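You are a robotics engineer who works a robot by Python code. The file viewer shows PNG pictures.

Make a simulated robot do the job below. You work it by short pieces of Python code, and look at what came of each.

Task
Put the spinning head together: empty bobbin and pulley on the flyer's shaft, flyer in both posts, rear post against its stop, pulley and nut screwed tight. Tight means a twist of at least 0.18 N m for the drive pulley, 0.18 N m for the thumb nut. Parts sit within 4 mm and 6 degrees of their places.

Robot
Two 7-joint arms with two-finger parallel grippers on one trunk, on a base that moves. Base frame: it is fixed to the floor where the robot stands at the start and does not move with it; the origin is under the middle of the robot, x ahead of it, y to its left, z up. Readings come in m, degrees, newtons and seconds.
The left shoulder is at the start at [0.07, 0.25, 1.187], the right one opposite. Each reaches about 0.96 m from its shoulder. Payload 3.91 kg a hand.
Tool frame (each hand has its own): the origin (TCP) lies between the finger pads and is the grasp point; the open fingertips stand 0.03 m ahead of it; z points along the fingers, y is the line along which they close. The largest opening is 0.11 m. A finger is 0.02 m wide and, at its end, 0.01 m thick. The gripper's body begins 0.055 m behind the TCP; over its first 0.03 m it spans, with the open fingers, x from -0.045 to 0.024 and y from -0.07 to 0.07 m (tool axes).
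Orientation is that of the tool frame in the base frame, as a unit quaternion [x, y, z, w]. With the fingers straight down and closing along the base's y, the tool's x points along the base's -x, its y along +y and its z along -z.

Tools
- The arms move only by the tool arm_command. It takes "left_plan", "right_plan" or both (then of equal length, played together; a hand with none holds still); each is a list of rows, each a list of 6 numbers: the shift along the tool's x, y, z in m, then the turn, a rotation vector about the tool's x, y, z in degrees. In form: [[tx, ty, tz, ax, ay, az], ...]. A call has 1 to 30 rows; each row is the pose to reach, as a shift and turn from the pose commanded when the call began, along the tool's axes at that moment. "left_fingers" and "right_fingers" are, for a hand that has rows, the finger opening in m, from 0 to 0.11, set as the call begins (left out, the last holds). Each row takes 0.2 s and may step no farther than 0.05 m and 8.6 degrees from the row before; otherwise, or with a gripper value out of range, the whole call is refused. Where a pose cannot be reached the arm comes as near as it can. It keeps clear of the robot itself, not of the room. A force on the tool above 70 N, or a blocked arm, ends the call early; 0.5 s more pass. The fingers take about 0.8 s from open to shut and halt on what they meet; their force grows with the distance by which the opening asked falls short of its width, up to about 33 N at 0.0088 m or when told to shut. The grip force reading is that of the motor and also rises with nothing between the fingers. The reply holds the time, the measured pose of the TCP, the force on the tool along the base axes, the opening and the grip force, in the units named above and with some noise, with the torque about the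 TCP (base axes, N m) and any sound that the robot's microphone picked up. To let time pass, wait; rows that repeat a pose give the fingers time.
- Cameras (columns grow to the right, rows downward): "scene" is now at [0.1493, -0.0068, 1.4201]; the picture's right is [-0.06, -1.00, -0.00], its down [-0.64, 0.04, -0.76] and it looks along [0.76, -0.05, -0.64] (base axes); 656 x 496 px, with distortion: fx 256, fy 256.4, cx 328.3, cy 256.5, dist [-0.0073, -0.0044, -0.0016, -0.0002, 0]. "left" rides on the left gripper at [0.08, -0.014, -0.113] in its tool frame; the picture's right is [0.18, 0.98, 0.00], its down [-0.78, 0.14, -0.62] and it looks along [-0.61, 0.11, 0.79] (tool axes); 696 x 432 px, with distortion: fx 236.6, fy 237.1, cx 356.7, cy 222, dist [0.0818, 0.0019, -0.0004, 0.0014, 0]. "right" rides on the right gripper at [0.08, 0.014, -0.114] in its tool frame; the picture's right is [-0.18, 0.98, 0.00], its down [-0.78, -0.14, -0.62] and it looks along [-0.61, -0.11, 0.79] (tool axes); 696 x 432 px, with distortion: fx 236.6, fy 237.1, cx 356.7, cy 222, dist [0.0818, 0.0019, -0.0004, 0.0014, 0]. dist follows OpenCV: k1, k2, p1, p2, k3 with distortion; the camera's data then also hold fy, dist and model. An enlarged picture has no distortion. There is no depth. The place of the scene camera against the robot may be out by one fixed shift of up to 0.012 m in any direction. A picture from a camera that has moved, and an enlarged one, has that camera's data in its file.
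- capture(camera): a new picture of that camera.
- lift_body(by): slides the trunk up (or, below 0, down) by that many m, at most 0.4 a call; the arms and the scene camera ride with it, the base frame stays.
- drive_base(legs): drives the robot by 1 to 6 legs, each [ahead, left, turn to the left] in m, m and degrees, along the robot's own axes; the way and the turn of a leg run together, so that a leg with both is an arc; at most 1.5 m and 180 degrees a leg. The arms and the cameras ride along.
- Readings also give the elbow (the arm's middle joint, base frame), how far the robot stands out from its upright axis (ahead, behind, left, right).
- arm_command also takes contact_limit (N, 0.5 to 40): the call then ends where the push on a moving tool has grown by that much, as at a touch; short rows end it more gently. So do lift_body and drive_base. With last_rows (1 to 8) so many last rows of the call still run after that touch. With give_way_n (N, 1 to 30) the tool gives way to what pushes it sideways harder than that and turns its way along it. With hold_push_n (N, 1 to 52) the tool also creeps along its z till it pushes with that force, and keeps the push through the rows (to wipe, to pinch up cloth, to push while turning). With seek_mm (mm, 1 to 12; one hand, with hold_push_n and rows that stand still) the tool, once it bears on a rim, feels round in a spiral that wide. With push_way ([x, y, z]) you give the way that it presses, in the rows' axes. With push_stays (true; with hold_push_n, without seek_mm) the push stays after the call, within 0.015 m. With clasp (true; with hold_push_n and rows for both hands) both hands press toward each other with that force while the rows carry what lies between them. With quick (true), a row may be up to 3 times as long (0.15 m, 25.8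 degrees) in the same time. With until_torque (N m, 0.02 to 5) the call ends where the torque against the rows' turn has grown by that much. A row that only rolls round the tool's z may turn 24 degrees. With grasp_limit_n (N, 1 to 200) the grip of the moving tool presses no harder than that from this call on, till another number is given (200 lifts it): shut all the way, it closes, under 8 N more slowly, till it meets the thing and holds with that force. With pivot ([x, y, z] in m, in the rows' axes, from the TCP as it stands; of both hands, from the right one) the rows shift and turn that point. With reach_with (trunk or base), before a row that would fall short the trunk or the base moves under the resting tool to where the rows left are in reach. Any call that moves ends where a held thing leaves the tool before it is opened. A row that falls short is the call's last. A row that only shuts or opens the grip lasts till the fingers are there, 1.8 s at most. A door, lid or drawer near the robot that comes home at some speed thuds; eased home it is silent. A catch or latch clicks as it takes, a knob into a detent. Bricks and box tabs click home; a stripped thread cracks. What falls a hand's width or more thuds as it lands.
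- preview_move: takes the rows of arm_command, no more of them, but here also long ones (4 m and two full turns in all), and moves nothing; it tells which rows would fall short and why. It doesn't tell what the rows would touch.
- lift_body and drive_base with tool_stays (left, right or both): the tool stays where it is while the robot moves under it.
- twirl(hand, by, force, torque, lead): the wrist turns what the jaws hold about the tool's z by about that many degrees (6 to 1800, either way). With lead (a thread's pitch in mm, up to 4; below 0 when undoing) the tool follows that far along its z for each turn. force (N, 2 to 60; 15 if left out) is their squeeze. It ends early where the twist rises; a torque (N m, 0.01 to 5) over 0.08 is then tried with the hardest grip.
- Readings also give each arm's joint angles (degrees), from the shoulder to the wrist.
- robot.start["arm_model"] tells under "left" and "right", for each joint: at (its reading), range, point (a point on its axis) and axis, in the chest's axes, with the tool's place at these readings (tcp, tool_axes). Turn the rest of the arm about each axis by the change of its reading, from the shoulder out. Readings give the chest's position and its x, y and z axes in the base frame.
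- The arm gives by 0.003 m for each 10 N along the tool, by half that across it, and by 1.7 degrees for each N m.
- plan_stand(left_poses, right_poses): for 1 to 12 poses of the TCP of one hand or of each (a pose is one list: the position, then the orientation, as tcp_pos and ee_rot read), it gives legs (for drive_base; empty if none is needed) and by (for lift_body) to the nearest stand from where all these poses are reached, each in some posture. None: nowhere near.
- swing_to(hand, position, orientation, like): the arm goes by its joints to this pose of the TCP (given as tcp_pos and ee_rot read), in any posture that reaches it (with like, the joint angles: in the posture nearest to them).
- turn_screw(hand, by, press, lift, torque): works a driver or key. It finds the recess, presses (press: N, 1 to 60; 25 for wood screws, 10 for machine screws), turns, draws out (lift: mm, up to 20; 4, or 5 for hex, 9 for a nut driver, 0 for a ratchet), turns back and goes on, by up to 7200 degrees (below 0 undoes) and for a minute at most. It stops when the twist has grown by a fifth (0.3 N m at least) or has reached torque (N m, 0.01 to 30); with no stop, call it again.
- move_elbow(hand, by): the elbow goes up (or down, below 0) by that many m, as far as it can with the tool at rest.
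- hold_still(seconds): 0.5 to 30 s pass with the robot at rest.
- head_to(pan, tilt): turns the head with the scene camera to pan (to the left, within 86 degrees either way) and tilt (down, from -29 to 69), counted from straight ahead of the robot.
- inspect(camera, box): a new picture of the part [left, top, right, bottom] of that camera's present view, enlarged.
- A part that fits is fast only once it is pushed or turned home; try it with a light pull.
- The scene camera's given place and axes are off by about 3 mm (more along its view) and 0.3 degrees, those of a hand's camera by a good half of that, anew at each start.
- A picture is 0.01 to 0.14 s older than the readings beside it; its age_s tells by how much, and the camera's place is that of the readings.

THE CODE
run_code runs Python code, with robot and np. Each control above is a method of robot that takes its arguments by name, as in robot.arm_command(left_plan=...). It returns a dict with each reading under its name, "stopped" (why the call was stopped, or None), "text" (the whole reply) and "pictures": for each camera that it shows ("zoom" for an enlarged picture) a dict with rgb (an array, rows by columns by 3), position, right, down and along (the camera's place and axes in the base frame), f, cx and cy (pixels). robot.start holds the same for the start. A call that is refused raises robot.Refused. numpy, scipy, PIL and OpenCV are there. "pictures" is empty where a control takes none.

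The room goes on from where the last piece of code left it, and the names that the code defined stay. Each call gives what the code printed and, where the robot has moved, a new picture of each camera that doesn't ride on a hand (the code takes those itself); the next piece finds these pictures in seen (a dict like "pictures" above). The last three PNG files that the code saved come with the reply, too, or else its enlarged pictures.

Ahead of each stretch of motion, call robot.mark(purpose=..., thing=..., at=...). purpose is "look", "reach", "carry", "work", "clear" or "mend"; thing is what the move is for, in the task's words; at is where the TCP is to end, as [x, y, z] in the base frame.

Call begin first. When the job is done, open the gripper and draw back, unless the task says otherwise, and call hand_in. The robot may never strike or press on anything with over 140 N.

Request:
begin()

```text
The code runs in /workdir/runs/start0.
time: 0.0
left_tcp_pos: [0.4878, 0.1158, 1.2295]
left_ee_rot: [0.0, 1.0, -0.001, -0.001]
left_wrist_force: [-0.3, 0.7, -0.6]
left_torque: [-0.01, -0.03, -0.01]
left_finger_gap: 0.1103
left_gripper_force: 0.2
left_joint angles: [100.2, 31.3, -65.6, 106.7, -71.7, 115.2, -98.6]
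left_elbow: [0.4136, 0.4436, 1.2557]
right_tcp_pos: [0.4294, -0.2584, 1.1863]
right_ee_rot: [0.0, 1.0, 0.0, -0.001]
right_wrist_force: [-0.1, -0.6, -0.8]
right_torque: [0.02, 0.01, -0.02]
right_finger_gap: 0.1101
right_gripper_force: 0.1
right_joint angles: [94.4, 55.4, -61.2, 123.0, -68.9, 115.2, -107.0]
right_elbow: [0.3107, -0.568, 1.2128]
trunk travel left (down, up): [-0.622, 0.318]
robot x, y, heading: [-0.0017, -0.0035, 0.0]
stands out: [0.532, 0.29, 0.521, 0.65]
chest position: [0.0047, -0.0012, 1.1865]
chest axes: [[1.0, 0.0, -0.0037], [0.0, 1.0, 0.0006], [0.0037, -0.0006, 1.0]]
head pan, tilt: [-3.7, 39.9]
at 0 s; pictures: scene
```

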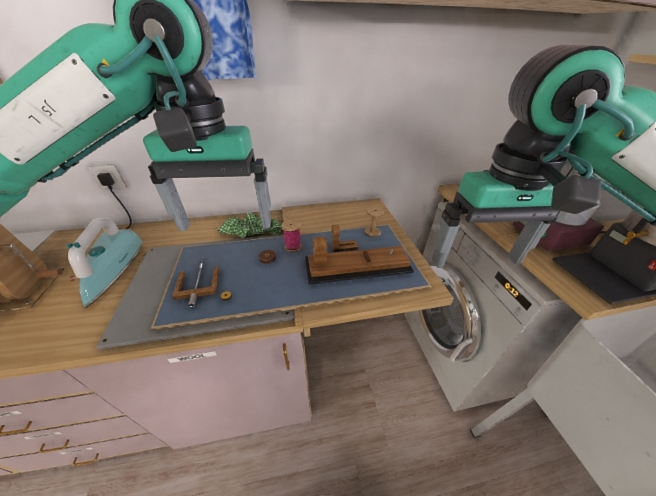

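```python
print(robot.start.keys())
print(robot.start['arm_model'])
p=robot.start['pictures']['scene']; print({k:v for k,v in p.items() if k!='rgb'})
r=robot.inspect(camera='scene',box=[150,190,450,350])
r1=robot.inspect(camera='scene',box=[160,240,270,325])
r2=robot.inspect(camera='scene',box=[295,200,425,300])
print(r1['text'])
print({k:(v if k!='rgb' else v.shape) for k,v in r1['pictures']['zoom'].items()})
```

```text
dict_keys(['stopped', 'text', 'time', 'left_tcp_pos', 'left_ee_rot', 'left_wrist_force', 'left_torque', 'left_finger_gap', 'left_gripper_force', 'left_joint angles', 'left_elbow', 'right_tcp_pos', 'right_ee_rot', 'right_wrist_force', 'right_torque', 'right_finger_gap', 'right_gripper_force', 'right_joint angles', 'right_elbow', 'trunk travel left (down, up)', 'robot x, y, heading', 'stands out', 'chest position', 'chest axes', 'head pan, tilt', 'pictures', 'arm_model'])
{'left': {'at': [100.23, 31.33, -65.64, 106.71, -71.73, 115.17, -98.59], 'range': [[-66.0, 170.0], [-23.0, 147.0], [-147.0, 147.0], [2.0, 144.0], [-164.0, 164.0], [-115.0, 115.0], [-172.0, 172.0]], 'point': [[0.0656, 0.1751, 0.0005], [0.0656, 0.2507, 0.0004], [0.1664, 0.3131, 0.019], [0.4095, 0.4432, 0.0721], [0.4436, 0.3428, 0.1284], [0.477, 0.1177, 0.2357], [0.4774, 0.1177, 0.1807]], 'axis': [[0.0, -1.0, 0.0006], [-0.1812, 0.0006, 0.9834], [-0.84, -0.5201, -0.1545], [0.376, -0.3528, -0.8568], [-0.1331, 0.8945, -0.4267], [0.9887, 0.15, 0.0062], [-0.0063, 0.0007, 1.0]], 'slides': [False, False, False, False, False, False, False], 'tcp': [0.4782, 0.1176, 0.0457], 'tool_axes': [[-1.0, -0.0006, -0.0063], [-0.0006, 1.0, -0.0007], [0.0063, -0.0007, -1.0]]}, 'right': {'at': [94.35, 55.36, -61.17, 122.99, -68.93, 115.16, -107.01], 'range': [[-66.0, 170.0], [-23.0, 147.0], [-147.0, 147.0], [2.0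, 144.0], [-164.0, 164.0], [-115.0, 115.0], [-172.0, 172.0]], 'point': [[0.0656, -0.1737, 0.0007], [0.0656, -0.2493, 0.0007], [0.1336, -0.348, 0.0062], [0.3059, -0.5684, 0.0298], [0.3538, -0.4743, 0.0868], [0.4197, -0.2564, 0.1941], [0.4201, -0.2565, 0.1391]], 'axis': [[0.0, -1.0, 0.0006], [0.0795, -0.0006, -0.9968], [0.5666, -0.8227, 0.0457], [-0.4652, -0.2736, 0.8419], [0.262, 0.8659, 0.4262], [-0.9563, 0.2924, -0.0063], [0.0063, -0.0007, -1.0]], 'slides': [False, False, False, False, False, False, False], 'tcp': [0.4209, -0.2566, 0.0041], 'tool_axes': [[-1.0, 0.0, -0.0063], [0.0, 1.0, -0.0007], [0.0063, -0.0007, -1.0]]}}
{'position': array([ 0.1493, -0.0068,  1.4201]), 'right': array([-6.410e-02, -9.979e-01, -4.000e-04]), 'down': array([-0.6431,  0.0416, -0.7647]), 'along': array([ 0.7631, -0.0488, -0.6444]), 'f': 256.0, 'cx': 328.3, 'cy': 256.5, 'fy': 256.4, 'dist': array([-0.0073, -0.0044, -0.0016, -0.0002,  0.    ]), 'model': 'radial', 'age_s': 0.051}
5.87 times; it has an f, cx and cy of its own
{'position': array([ 0.1493, -0.0068,  1.4201]), 'right': array([-6.410e-02, -9.979e-01, -4.000e-04]), 'down': array([-0.6431,  0.0416, -0.7647]), 'along': array([ 0.7631, -0.0488, -0.6444]), 'f': 1502.7, 'cx': 995.6, 'cy': 96.6, 'age_s': 0.051, 'rgb': (502, 656, 3)}
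at 0 s; pictures: 002_zoom.png, 003_zoom.png, 004_zoom.png
```

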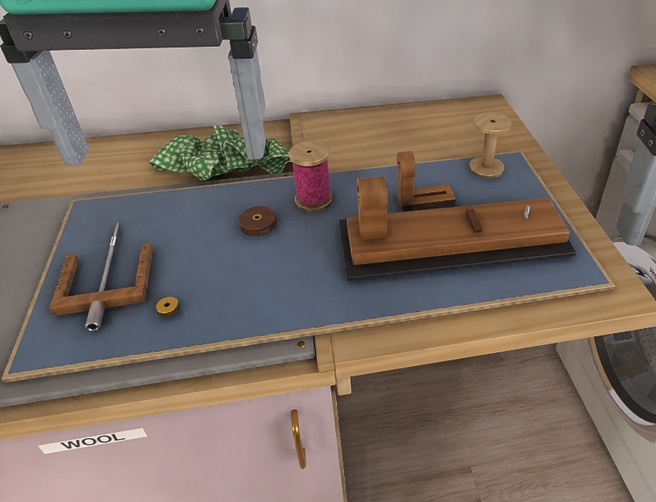

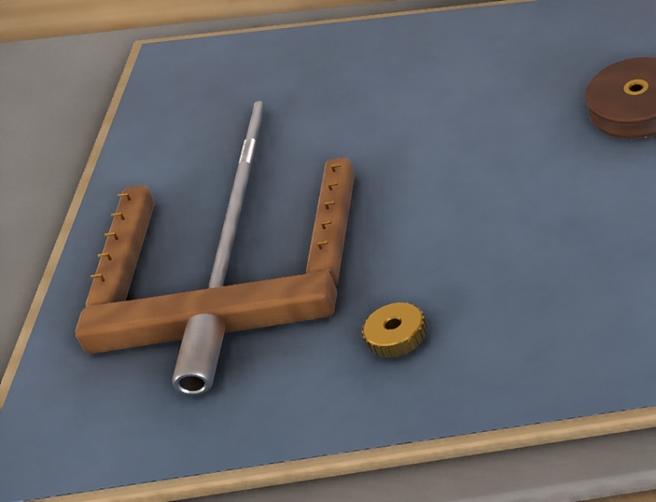

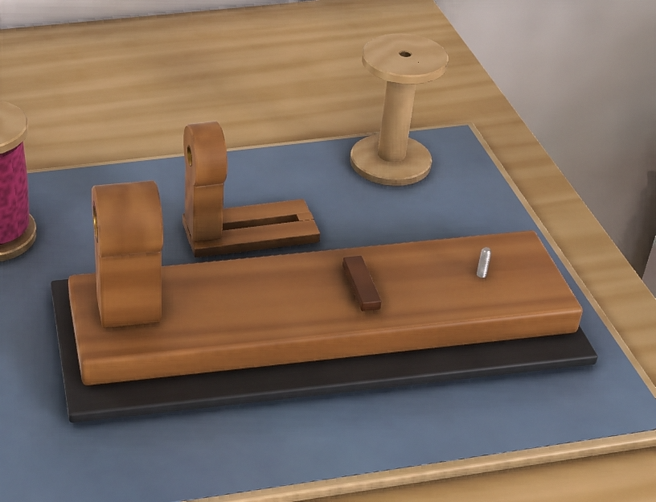

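```python
import cv2, pickle
from PIL import Image
from scipy.spatial.transform import Rotation as Rot
P={}
P['s0']=robot.start['pictures']['scene']; P['sz0']=r['pictures']['zoom'];P['sz1']=r1['pictures']['zoom'];P['sz2']=r2['pictures']['zoom']
def save(img,name,scale=1):
    im=Image.fromarray(np.asarray(img).astype(np.uint8))
    if scale!=1: im=im.resize((int(im.width*scale),int(im.height*scale)),Image.LANCZOS)
    im.save(name+'.png')
def cap(cam,name,show=True,scale=1.5):
    r=robot.capture(camera=cam); p=r['pictures'][cam]; P[name]=p
    if show: save(p['rgb'],name,scale)
    return p
def zoom(cam,box,name,show=True,scale=1):
    r=robot.inspect(camera=cam,box=[int(round(b)) for b in box]); p=r['pictures']['zoom']; P[name]=p
    if show: save(p['rgb'],name,scale)
    return p
def ray(p,u,v):
    if isinstance(p,str): p=P[p]
    fx=p['f']; fy=p.get('fy',fx)
    if 'dist' in p:
        K=np.array([[fx,0,p['cx']],[0,fy,p['cy']],[0,0,1]])
        x,y=cv2.undistortPoints(np.array([[[u,v]]],float),K,np.array(p['dist'],float))[0,0]
    else: x=(u-p['cx'])/fx; y=(v-p['cy'])/fy
    d=x*np.array(p['right'])+y*np.array(p['down'])+np.array(p['along'])
    return np.array(p['position'],float),d/np.linalg.norm(d)
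def onz(p,u,v,z):
    o,d=ray(p,u,v); return o+d*(z-o[2])/d[2]
def proj(p,X):
    if isinstance(p,str): p=P[p]
    X=np.atleast_2d(np.array(X,float))-p['position']
    x=X@p['right']/(X@p['along']); y=X@p['down']/(X@p['along'])
    if 'dist' in p:
        k1,k2,p1,p2,k3=p['dist']; r2=x*x+y*y; f=1+k1*r2+k2*r2**2+k3*r2**3
        x,y=x*f+2*p1*x*y+p2*(r2+2*x*x), y*f+p1*(r2+2*y*y)+2*p2*x*y
    return np.squeeze(np.stack([p['f']*x+p['cx'],p.get('fy',p['f'])*y+p['cy']],-1))
def tri(*obs):
    A=np.zeros((3,3));b=np.zeros(3);rs=[ray(*o) for o in obs]
    for o,d in rs:
        M=np.eye(3)-np.outer(d,d);A+=M;b+=M@o
    X=np.linalg.solve(A,b)
    return X,[round(float(np.linalg.norm(np.cross(X-o,d))),4) for o,d in rs]
np.set_printoptions(precision=4,suppress=True)
for c in ['left','right']:
    p=cap(c,c+'0'); print({k:v for k,v in p.items() if k!='rgb'})
```

```text
{'position': array([0.4064, 0.1017, 1.3428]), 'right': array([-0.1792,  0.9838,  0.0006]), 'down': array([0.7757, 0.1409, 0.6151]), 'along': array([ 0.6051,  0.1107, -0.7885]), 'f': 236.6, 'cx': 356.7, 'cy': 222.0, 'fy': 237.1, 'dist': array([ 0.0818,  0.0019, -0.0004,  0.0014,  0.    ]), 'model': 'radial', 'age_s': 0.018}
{'position': array([ 0.3507, -0.2429,  1.3009]), 'right': array([0.1771, 0.9842, 0.0022]), 'down': array([ 0.7757, -0.1409,  0.6151]), 'along': array([ 0.6056, -0.1072, -0.7885]), 'f': 236.6, 'cx': 356.7, 'cy': 222.0, 'fy': 237.1, 'dist': array([ 0.0818,  0.0019, -0.0004,  0.0014,  0.    ]), 'model': 'radial', 'age_s': 0.03}
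at 0 s; pictures: left0.png, right0.png
```

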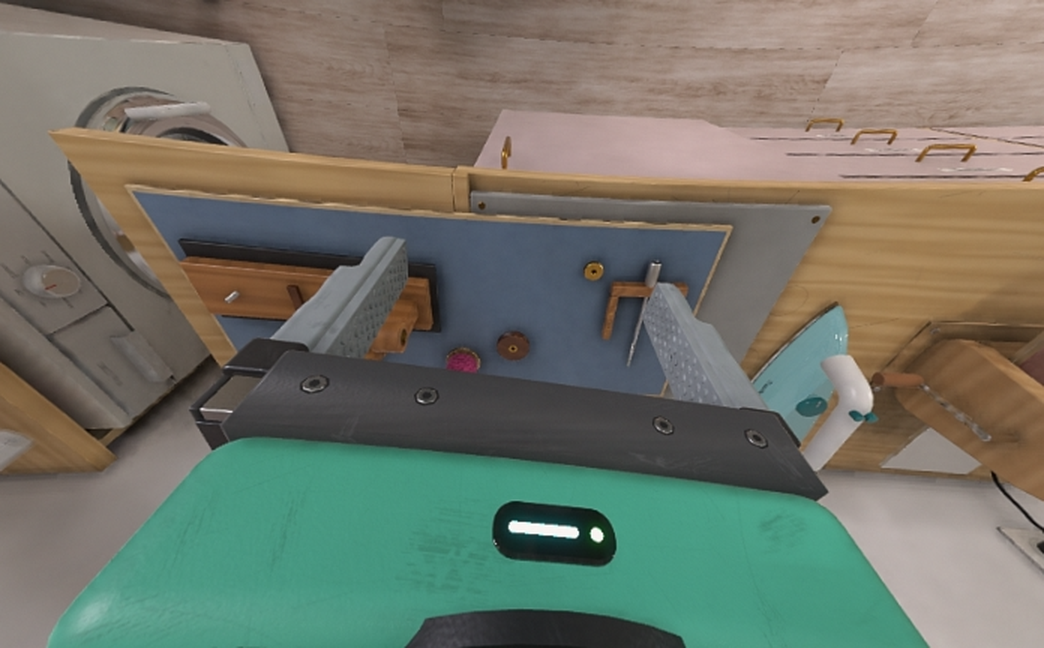

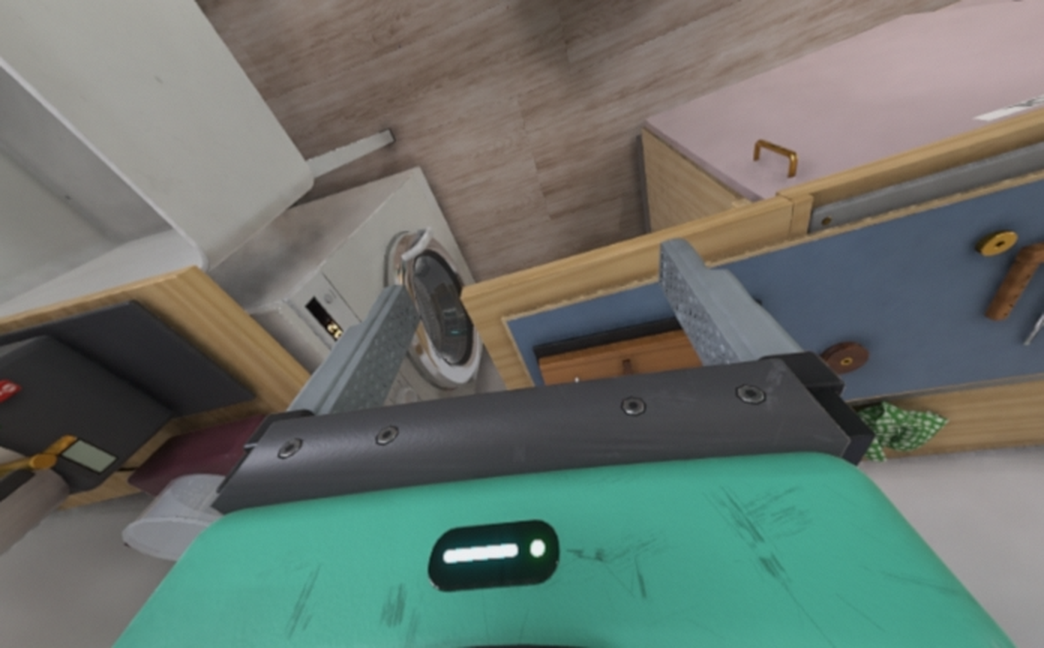

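```python
a=zoom('left',[375,160,495,250],'lz1')
a=zoom('left',[240,160,360,255],'lz2')
a=zoom('left',[105,140,235,230],'lz3')
print(a['rgb'].shape)
```

```text
(434, 696, 3)
at 0 s; pictures: lz1.png, lz2.png, lz3.png
```

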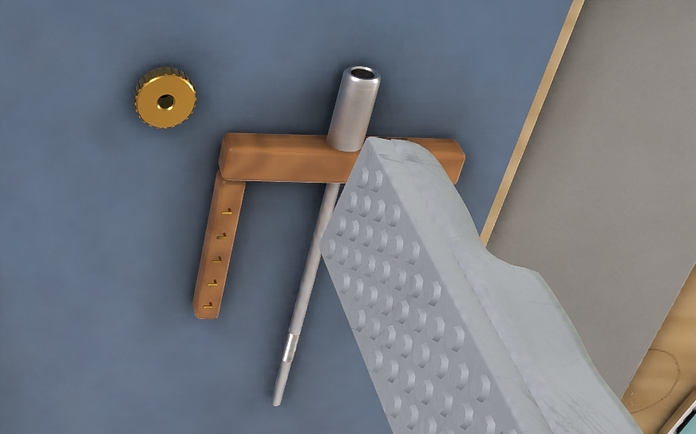

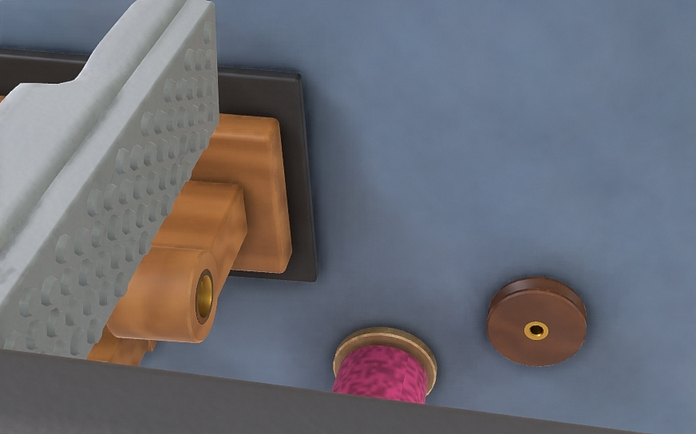

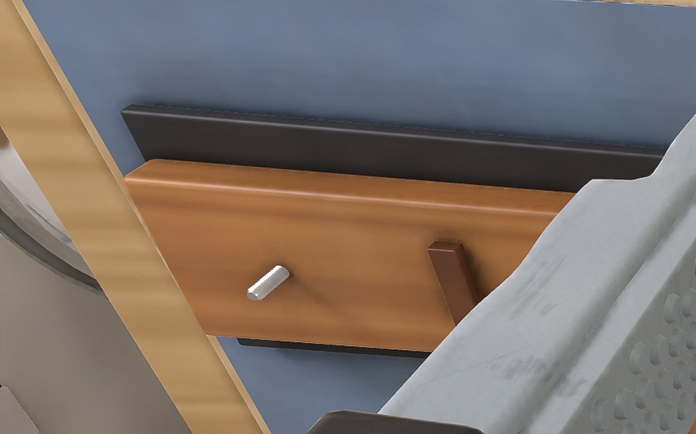

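```python
a=zoom('right',[540,140,696,260],'rz1')
a=zoom('scene',[240,210,350,292],'sz3')
a=zoom('right',[320,180,480,270],'rz2')
```

```text
at 0 s; pictures: rz1.png, sz3.png, rz2.png
```

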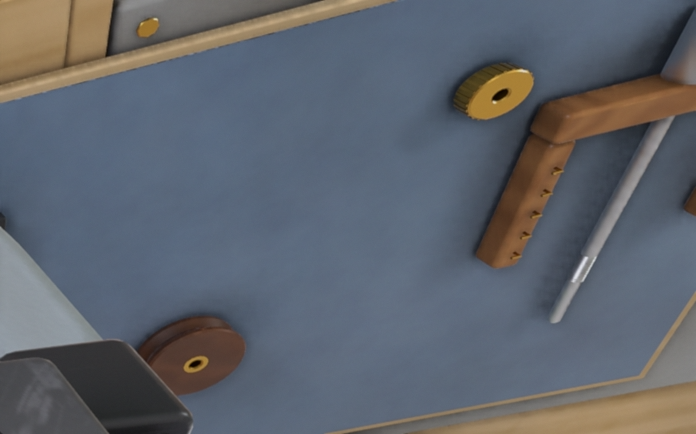

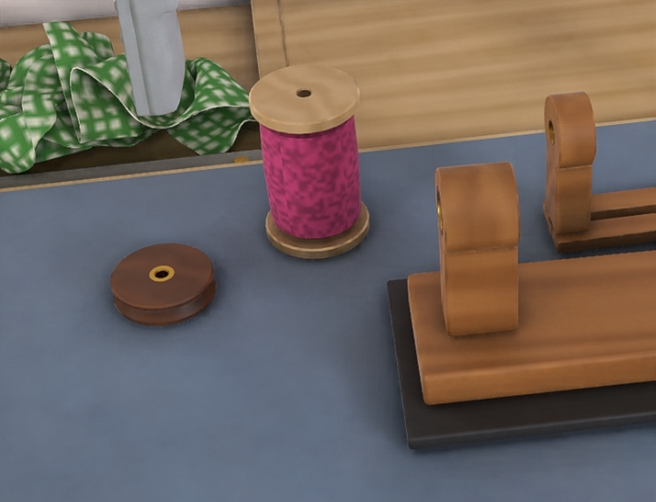

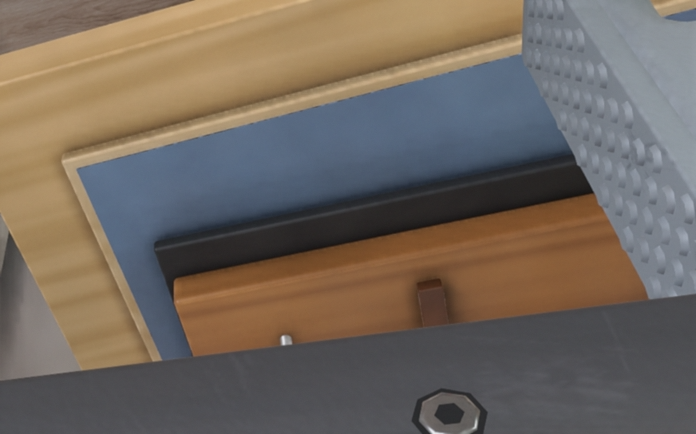

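```python
pts={
'nut':[('sz1',392.5,324),('lz1',165.5,101.5),('rz1',500.5,95)],
'pulley':[('sz3',162,273),('lz2',536,330),('rz1',196,363.5)],
'tip':[('sz1',259,102),('lz1',277,404),('rz1',555,321)],
'studtop':[('sz2',486,250),('lz3',254,294)],
'matcorner':[('lz3',122,110),('rz2',156,244),('sz2',597,357)],
'stopcornerR':[('lz3',428,250),('rz2',418,289),('sz2',381,302)],
'orifice':[('sz1',191,383),('lz1',363,73)],
}
for k,o in pts.items():
    print(k,tri(*o))
    if len(o)==3:
        for i in range(3): print('    ',[x[0] for j,x in enumerate(o) if j!=i],tri(*[x for j,x in enumerate(o) if j!=i]))
```

```text
nut (array([0.6323, 0.2342, 0.8901]), [0.0084, 0.0069, 0.0031])
     ['lz1', 'rz1'] (array([0.6288, 0.225 , 0.897 ]), [0.0015, 0.0015])
     ['sz1', 'rz1'] (array([0.645 , 0.2498, 0.8757]), [0.0003, 0.0003])
     ['sz1', 'lz1'] (array([0.6202, 0.2292, 0.9055]), [0.007, 0.007])
pulley (array([0.7909, 0.1401, 0.8956]), [0.0084, 0.0063, 0.0035])
     ['lz2', 'rz1'] (array([0.7867, 0.1336, 0.8998]), [0.0019, 0.0019])
     ['sz3', 'rz1'] (array([0.8119, 0.1537, 0.879 ]), [0.0001, 0.0001])
     ['sz3', 'lz2'] (array([0.7564, 0.1357, 0.9279]), [0.005, 0.005])
tip (array([0.8029, 0.3476, 0.8856]), [0.0085, 0.0076, 0.0029])
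     ['lz1', 'rz1'] (array([0.7946, 0.3348, 0.8941]), [0.0018, 0.0018])
     ['sz1', 'rz1'] (array([0.8206, 0.3664, 0.8724]), [0.0004, 0.0004])
     ['sz1', 'lz1'] (array([0.778 , 0.3345, 0.9081]), [0.0074, 0.0074])
studtop (array([ 0.7277, -0.2317,  0.9476]), [0.0007, 0.0007])
matcorner (array([ 0.6897, -0.3032,  0.8911]), [0.0024, 0.0031, 0.0048])
     ['rz2', 'sz2'] (array([ 0.7082, -0.3089,  0.872 ]), [0.0015, 0.0015])
     ['lz3', 'sz2'] (array([ 0.6794, -0.2926,  0.9033]), [0.0011, 0.0011])
     ['lz3', 'rz2'] (array([ 0.6895, -0.3061,  0.8906]), [0.0011, 0.0011])
stopcornerR (array([ 0.7186, -0.1766,  0.9174]), [0.0035, 0.0036, 0.0061])
     ['rz2', 'sz2'] (array([ 0.7395, -0.1765,  0.8985]), [0.0005, 0.0005])
     ['lz3', 'sz2'] (array([ 0.7026, -0.1665,  0.9339]), [0.002, 0.002])
     ['lz3', 'rz2'] (array([ 0.7176, -0.1798,  0.9184]), [0.0015, 0.0015])
orifice (array([0.5969, 0.3117, 0.8974]), [0.0076, 0.0076])
at 0 s; pictures: none, as the robot has not moved
```

```python
def Rq(q): return Rot.from_quat(q).as_matrix()
S=robot.start
def draw(name,X,out=None,scale=1,col=(255,0,0),lines=None):
    p=P[name]; img=np.ascontiguousarray(p['rgb']).astype(np.uint8).copy()
    if scale!=1: img=cv2.resize(img,None,fx=scale,fy=scale,interpolation=cv2.INTER_CUBIC)
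    if X is not None and len(X):
      for u in np.atleast_2d(proj(p,X)):
        u=(u+0.5)*scale-0.5
        cv2.circle(img,(int(round(u[0]*16)),int(round(u[1]*16))),24,col,-1,cv2.LINE_AA,4)
    for L in (lines or []):
        u=((np.atleast_2d(proj(p,L))+0.5)*scale-0.5)
        cv2.polylines(img,[np.round(u*16).astype(np.int32)],False,(0,255,0),1,cv2.LINE_AA,4)
    save(img,out or name+'_d')
zoom('scene',[150,140,290,245],'sfL',show=False)
zoom('scene',[415,180,560,290],'sfR',show=False)
for h,n in [('left','sfL'),('right','sfR')]:
    R=Rq(S[h+'_ee_rot']);t=np.array(S[h+'_tcp_pos'])
    X=[t+R@np.array([sx*0.01,sy*y,0.03]) for sx in(-1,1) for sy in (-1,1) for y in (0.055,0.065)]
    draw(n,X,scale=1.5)
```

```text
at 0 s; pictures: sfL_d.png, sfR_d.png
```

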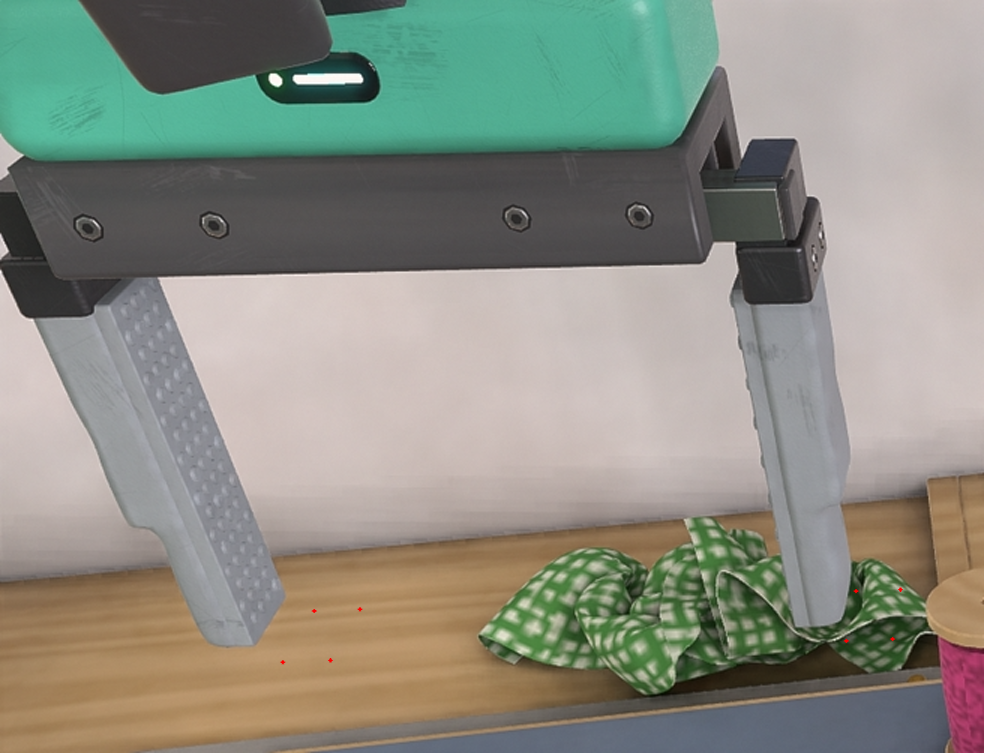

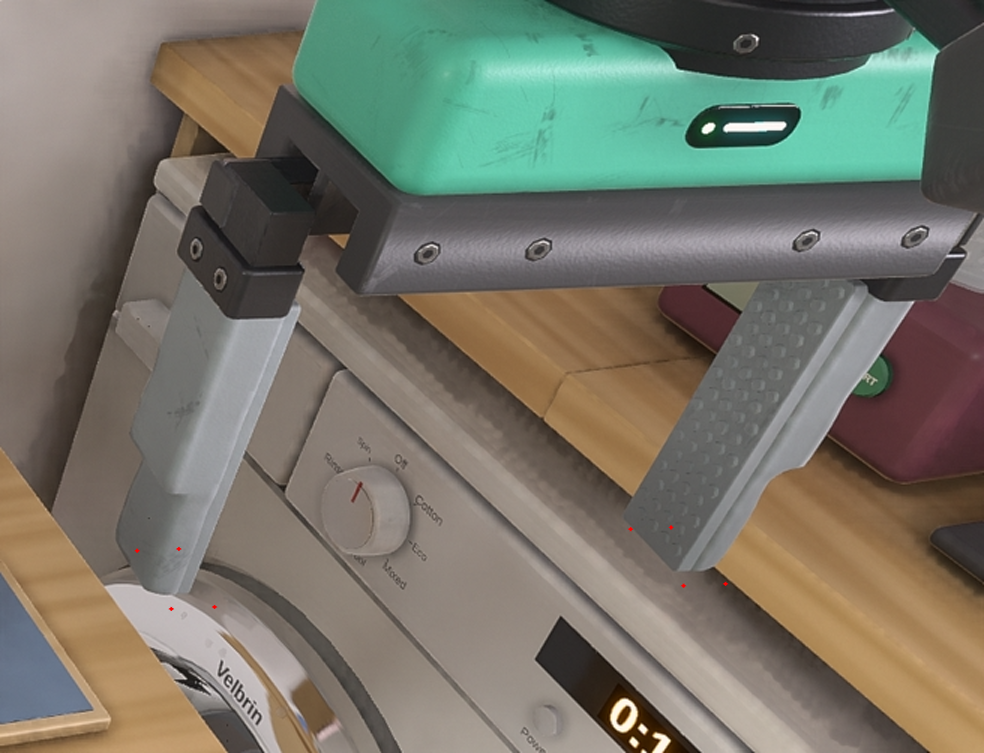

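```python
zoom('left',[170,120,540,320],'lf',show=False)
zoom('right',[170,120,540,320],'rf',show=False)
for h,n in [('left','lf'),('right','rf')]:
    R=Rq(S[h+'_ee_rot']);t=np.array(S[h+'_tcp_pos'])
    X=[t+R@np.array([sx*0.01,sy*y,0.03]) for sx in(-1,1) for sy in (-1,1) for y in (0.055,0.065)]
    draw(n,X,scale=2)
    print(R.T@(P[n]['position']-t))
```

```text
[ 0.0816 -0.0143 -0.1131]
[ 0.0789  0.0155 -0.1144]
at 0 s; pictures: lf_d.png, rf_d.png
```

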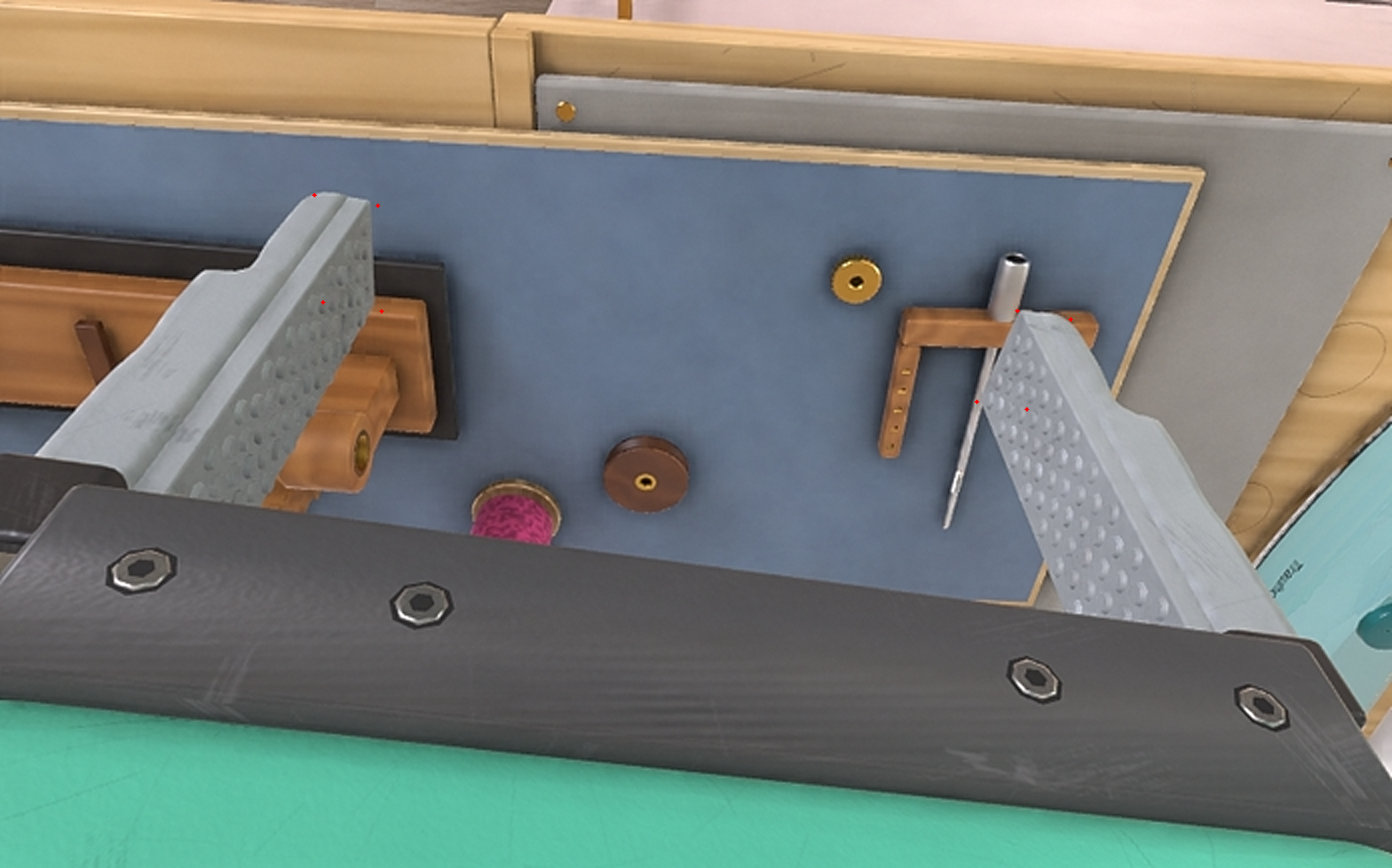

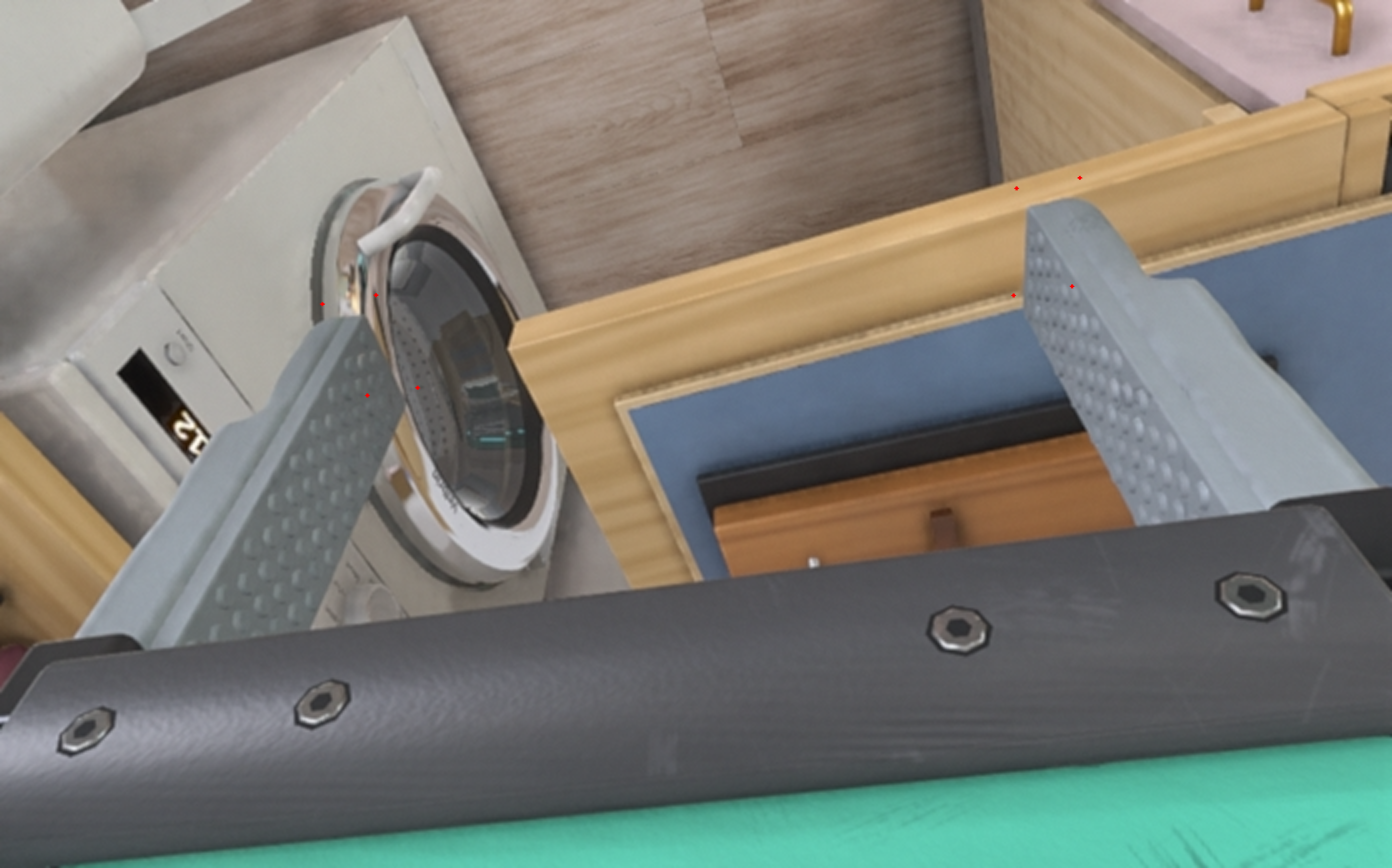

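```python
for c in ['left','right','scene']:
    for i in range(3):
        r=robot.capture(camera=c); p=r['pictures'][c]; print(c,p['position'],p['along'],p['right'])
print(r.keys()); print(r['text'])
print([m for m in dir(robot) if not m.startswith('_')])
r=robot.preview_move(left_plan=[[0,0,0.01,0,0,0]]); print(r)
```

```text
left [0.4064 0.1017 1.3428] [ 0.6051  0.1107 -0.7885] [-0.1792  0.9838  0.0006]
left [0.4064 0.1017 1.3428] [ 0.6051  0.1107 -0.7885] [-0.1792  0.9838  0.0006]
left [0.4064 0.1017 1.3428] [ 0.6051  0.1107 -0.7885] [-0.1792  0.9838  0.0006]
right [ 0.3507 -0.2429  1.3009] [ 0.6056 -0.1072 -0.7885] [0.1771 0.9842 0.0022]
right [ 0.3507 -0.2429  1.3009] [ 0.6056 -0.1072 -0.7885] [0.1771 0.9842 0.0022]
right [ 0.3507 -0.2429  1.3009] [ 0.6056 -0.1072 -0.7885] [0.1771 0.9842 0.0022]
scene [ 0.1493 -0.0068  1.4201] [ 0.7631 -0.0488 -0.6444] [-0.0641 -0.9979 -0.0004]
scene [ 0.1493 -0.0068  1.4201] [ 0.7631 -0.0488 -0.6444] [-0.0641 -0.9979 -0.0004]
scene [ 0.1493 -0.0068  1.4201] [ 0.7631 -0.0488 -0.6444] [-0.0641 -0.9979 -0.0004]
dict_keys(['stopped', 'text', 'taken', 'pictures'])
taken
['Refused', 'start']
{'stopped': None, 'text': 'every row is in reach', 'every row is in reach': '', 'pictures': {}}
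at 0 s; pictures: scene
```

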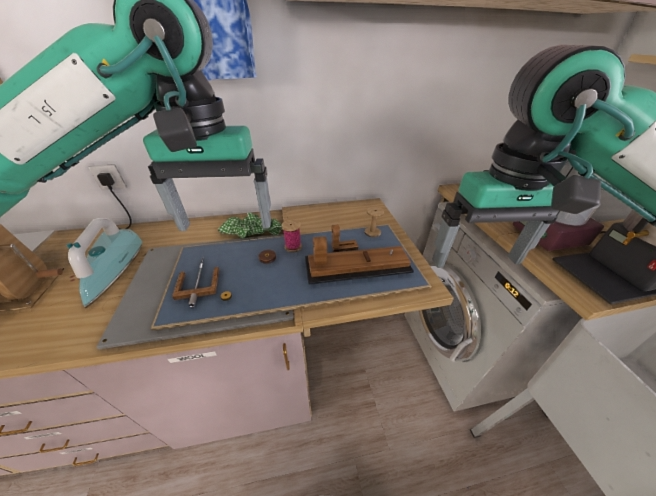

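```python
from scipy.optimize import least_squares
def camR(p):
    M=np.stack([p['right'],p['down'],p['along']],1); U,_,Vt=np.linalg.svd(M); return U@Vt
for h in ['left','right']:
    R=Rq(S[h+'_ee_rot']); p=P[h+'0']; print(h,(R.T@camR(p)).T)
zoom('scene',[140,290,250,372],'t1',scale=1.5)
zoom('left',[440,115,556,187],'t2',scale=1.5)
zoom('scene',[270,275,380,357],'t3',scale=1.5)
```

```text
left [[ 0.1792  0.9838 -0.0022]
 [-0.7745  0.1397 -0.6169]
 [-0.6066  0.1123  0.787 ]]
right [[-0.1771  0.9842 -0.0025]
 [-0.7745 -0.1409 -0.6166]
 [-0.6072 -0.1072  0.7873]]
at 0 s; pictures: t1.png, t2.png, t3.png
```

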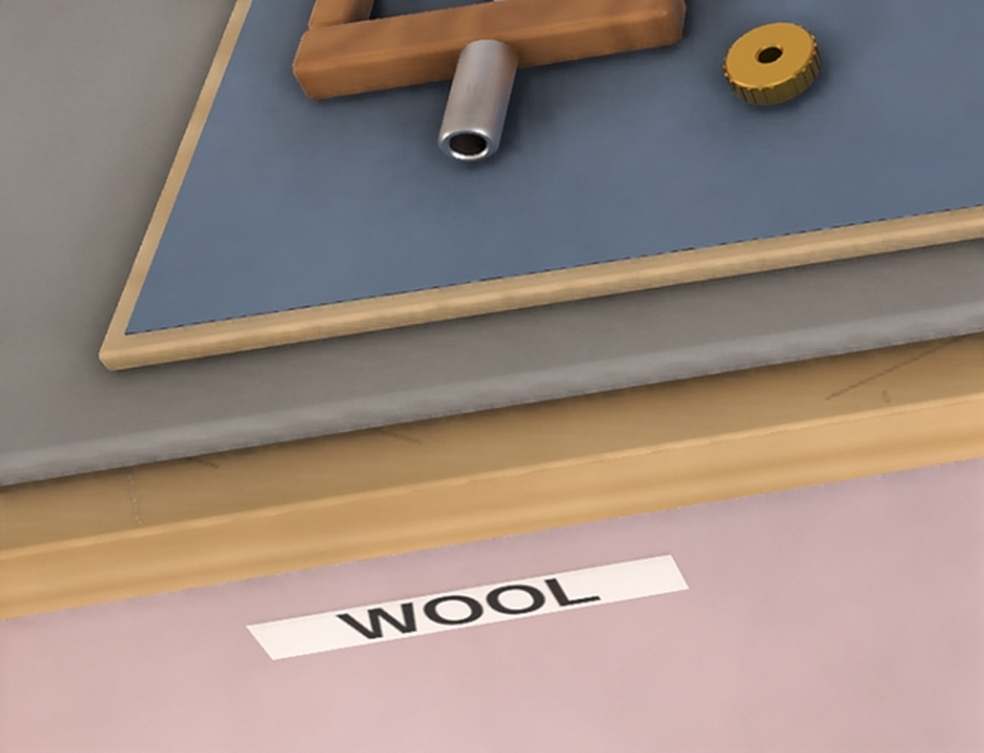

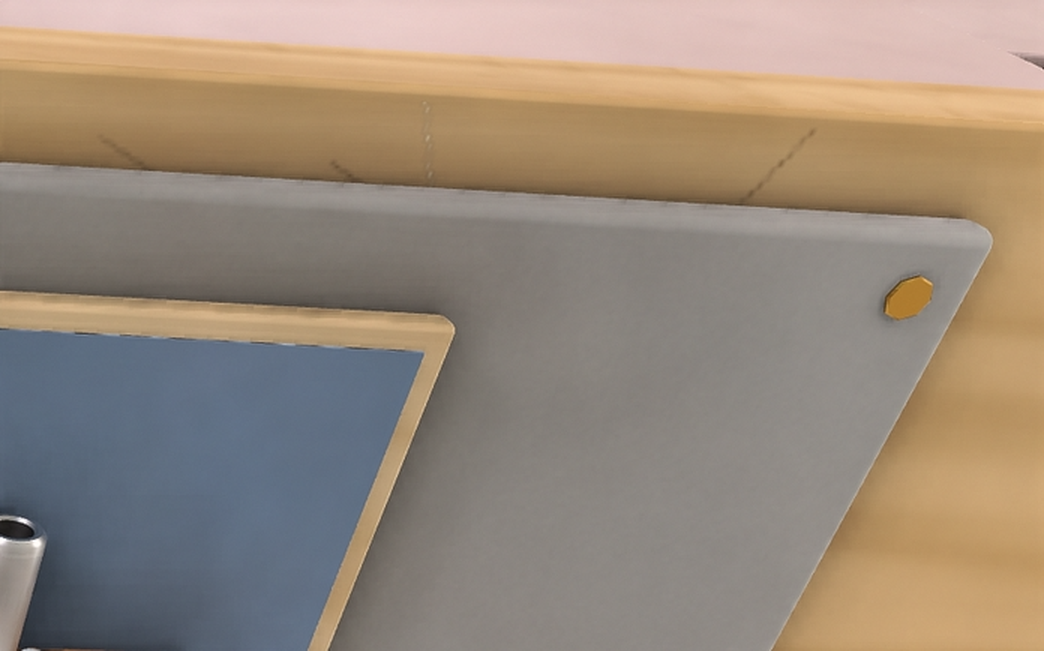

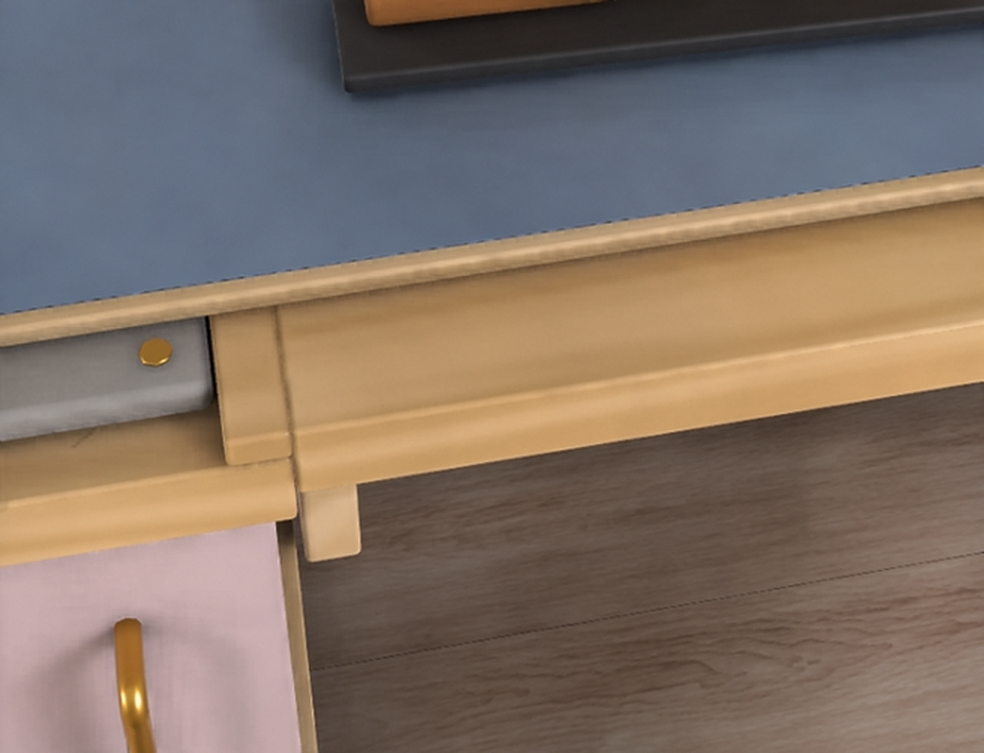

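```python
zoom('scene',[360,240,470,322],'t4',scale=1.5)
zoom('left',[25,75,141,147],'t5',scale=1.5)
zoom('left',[270,85,386,157],'t6',scale=1.5)
```

```text
at 0 s; pictures: t4.png, t5.png, t6.png
```

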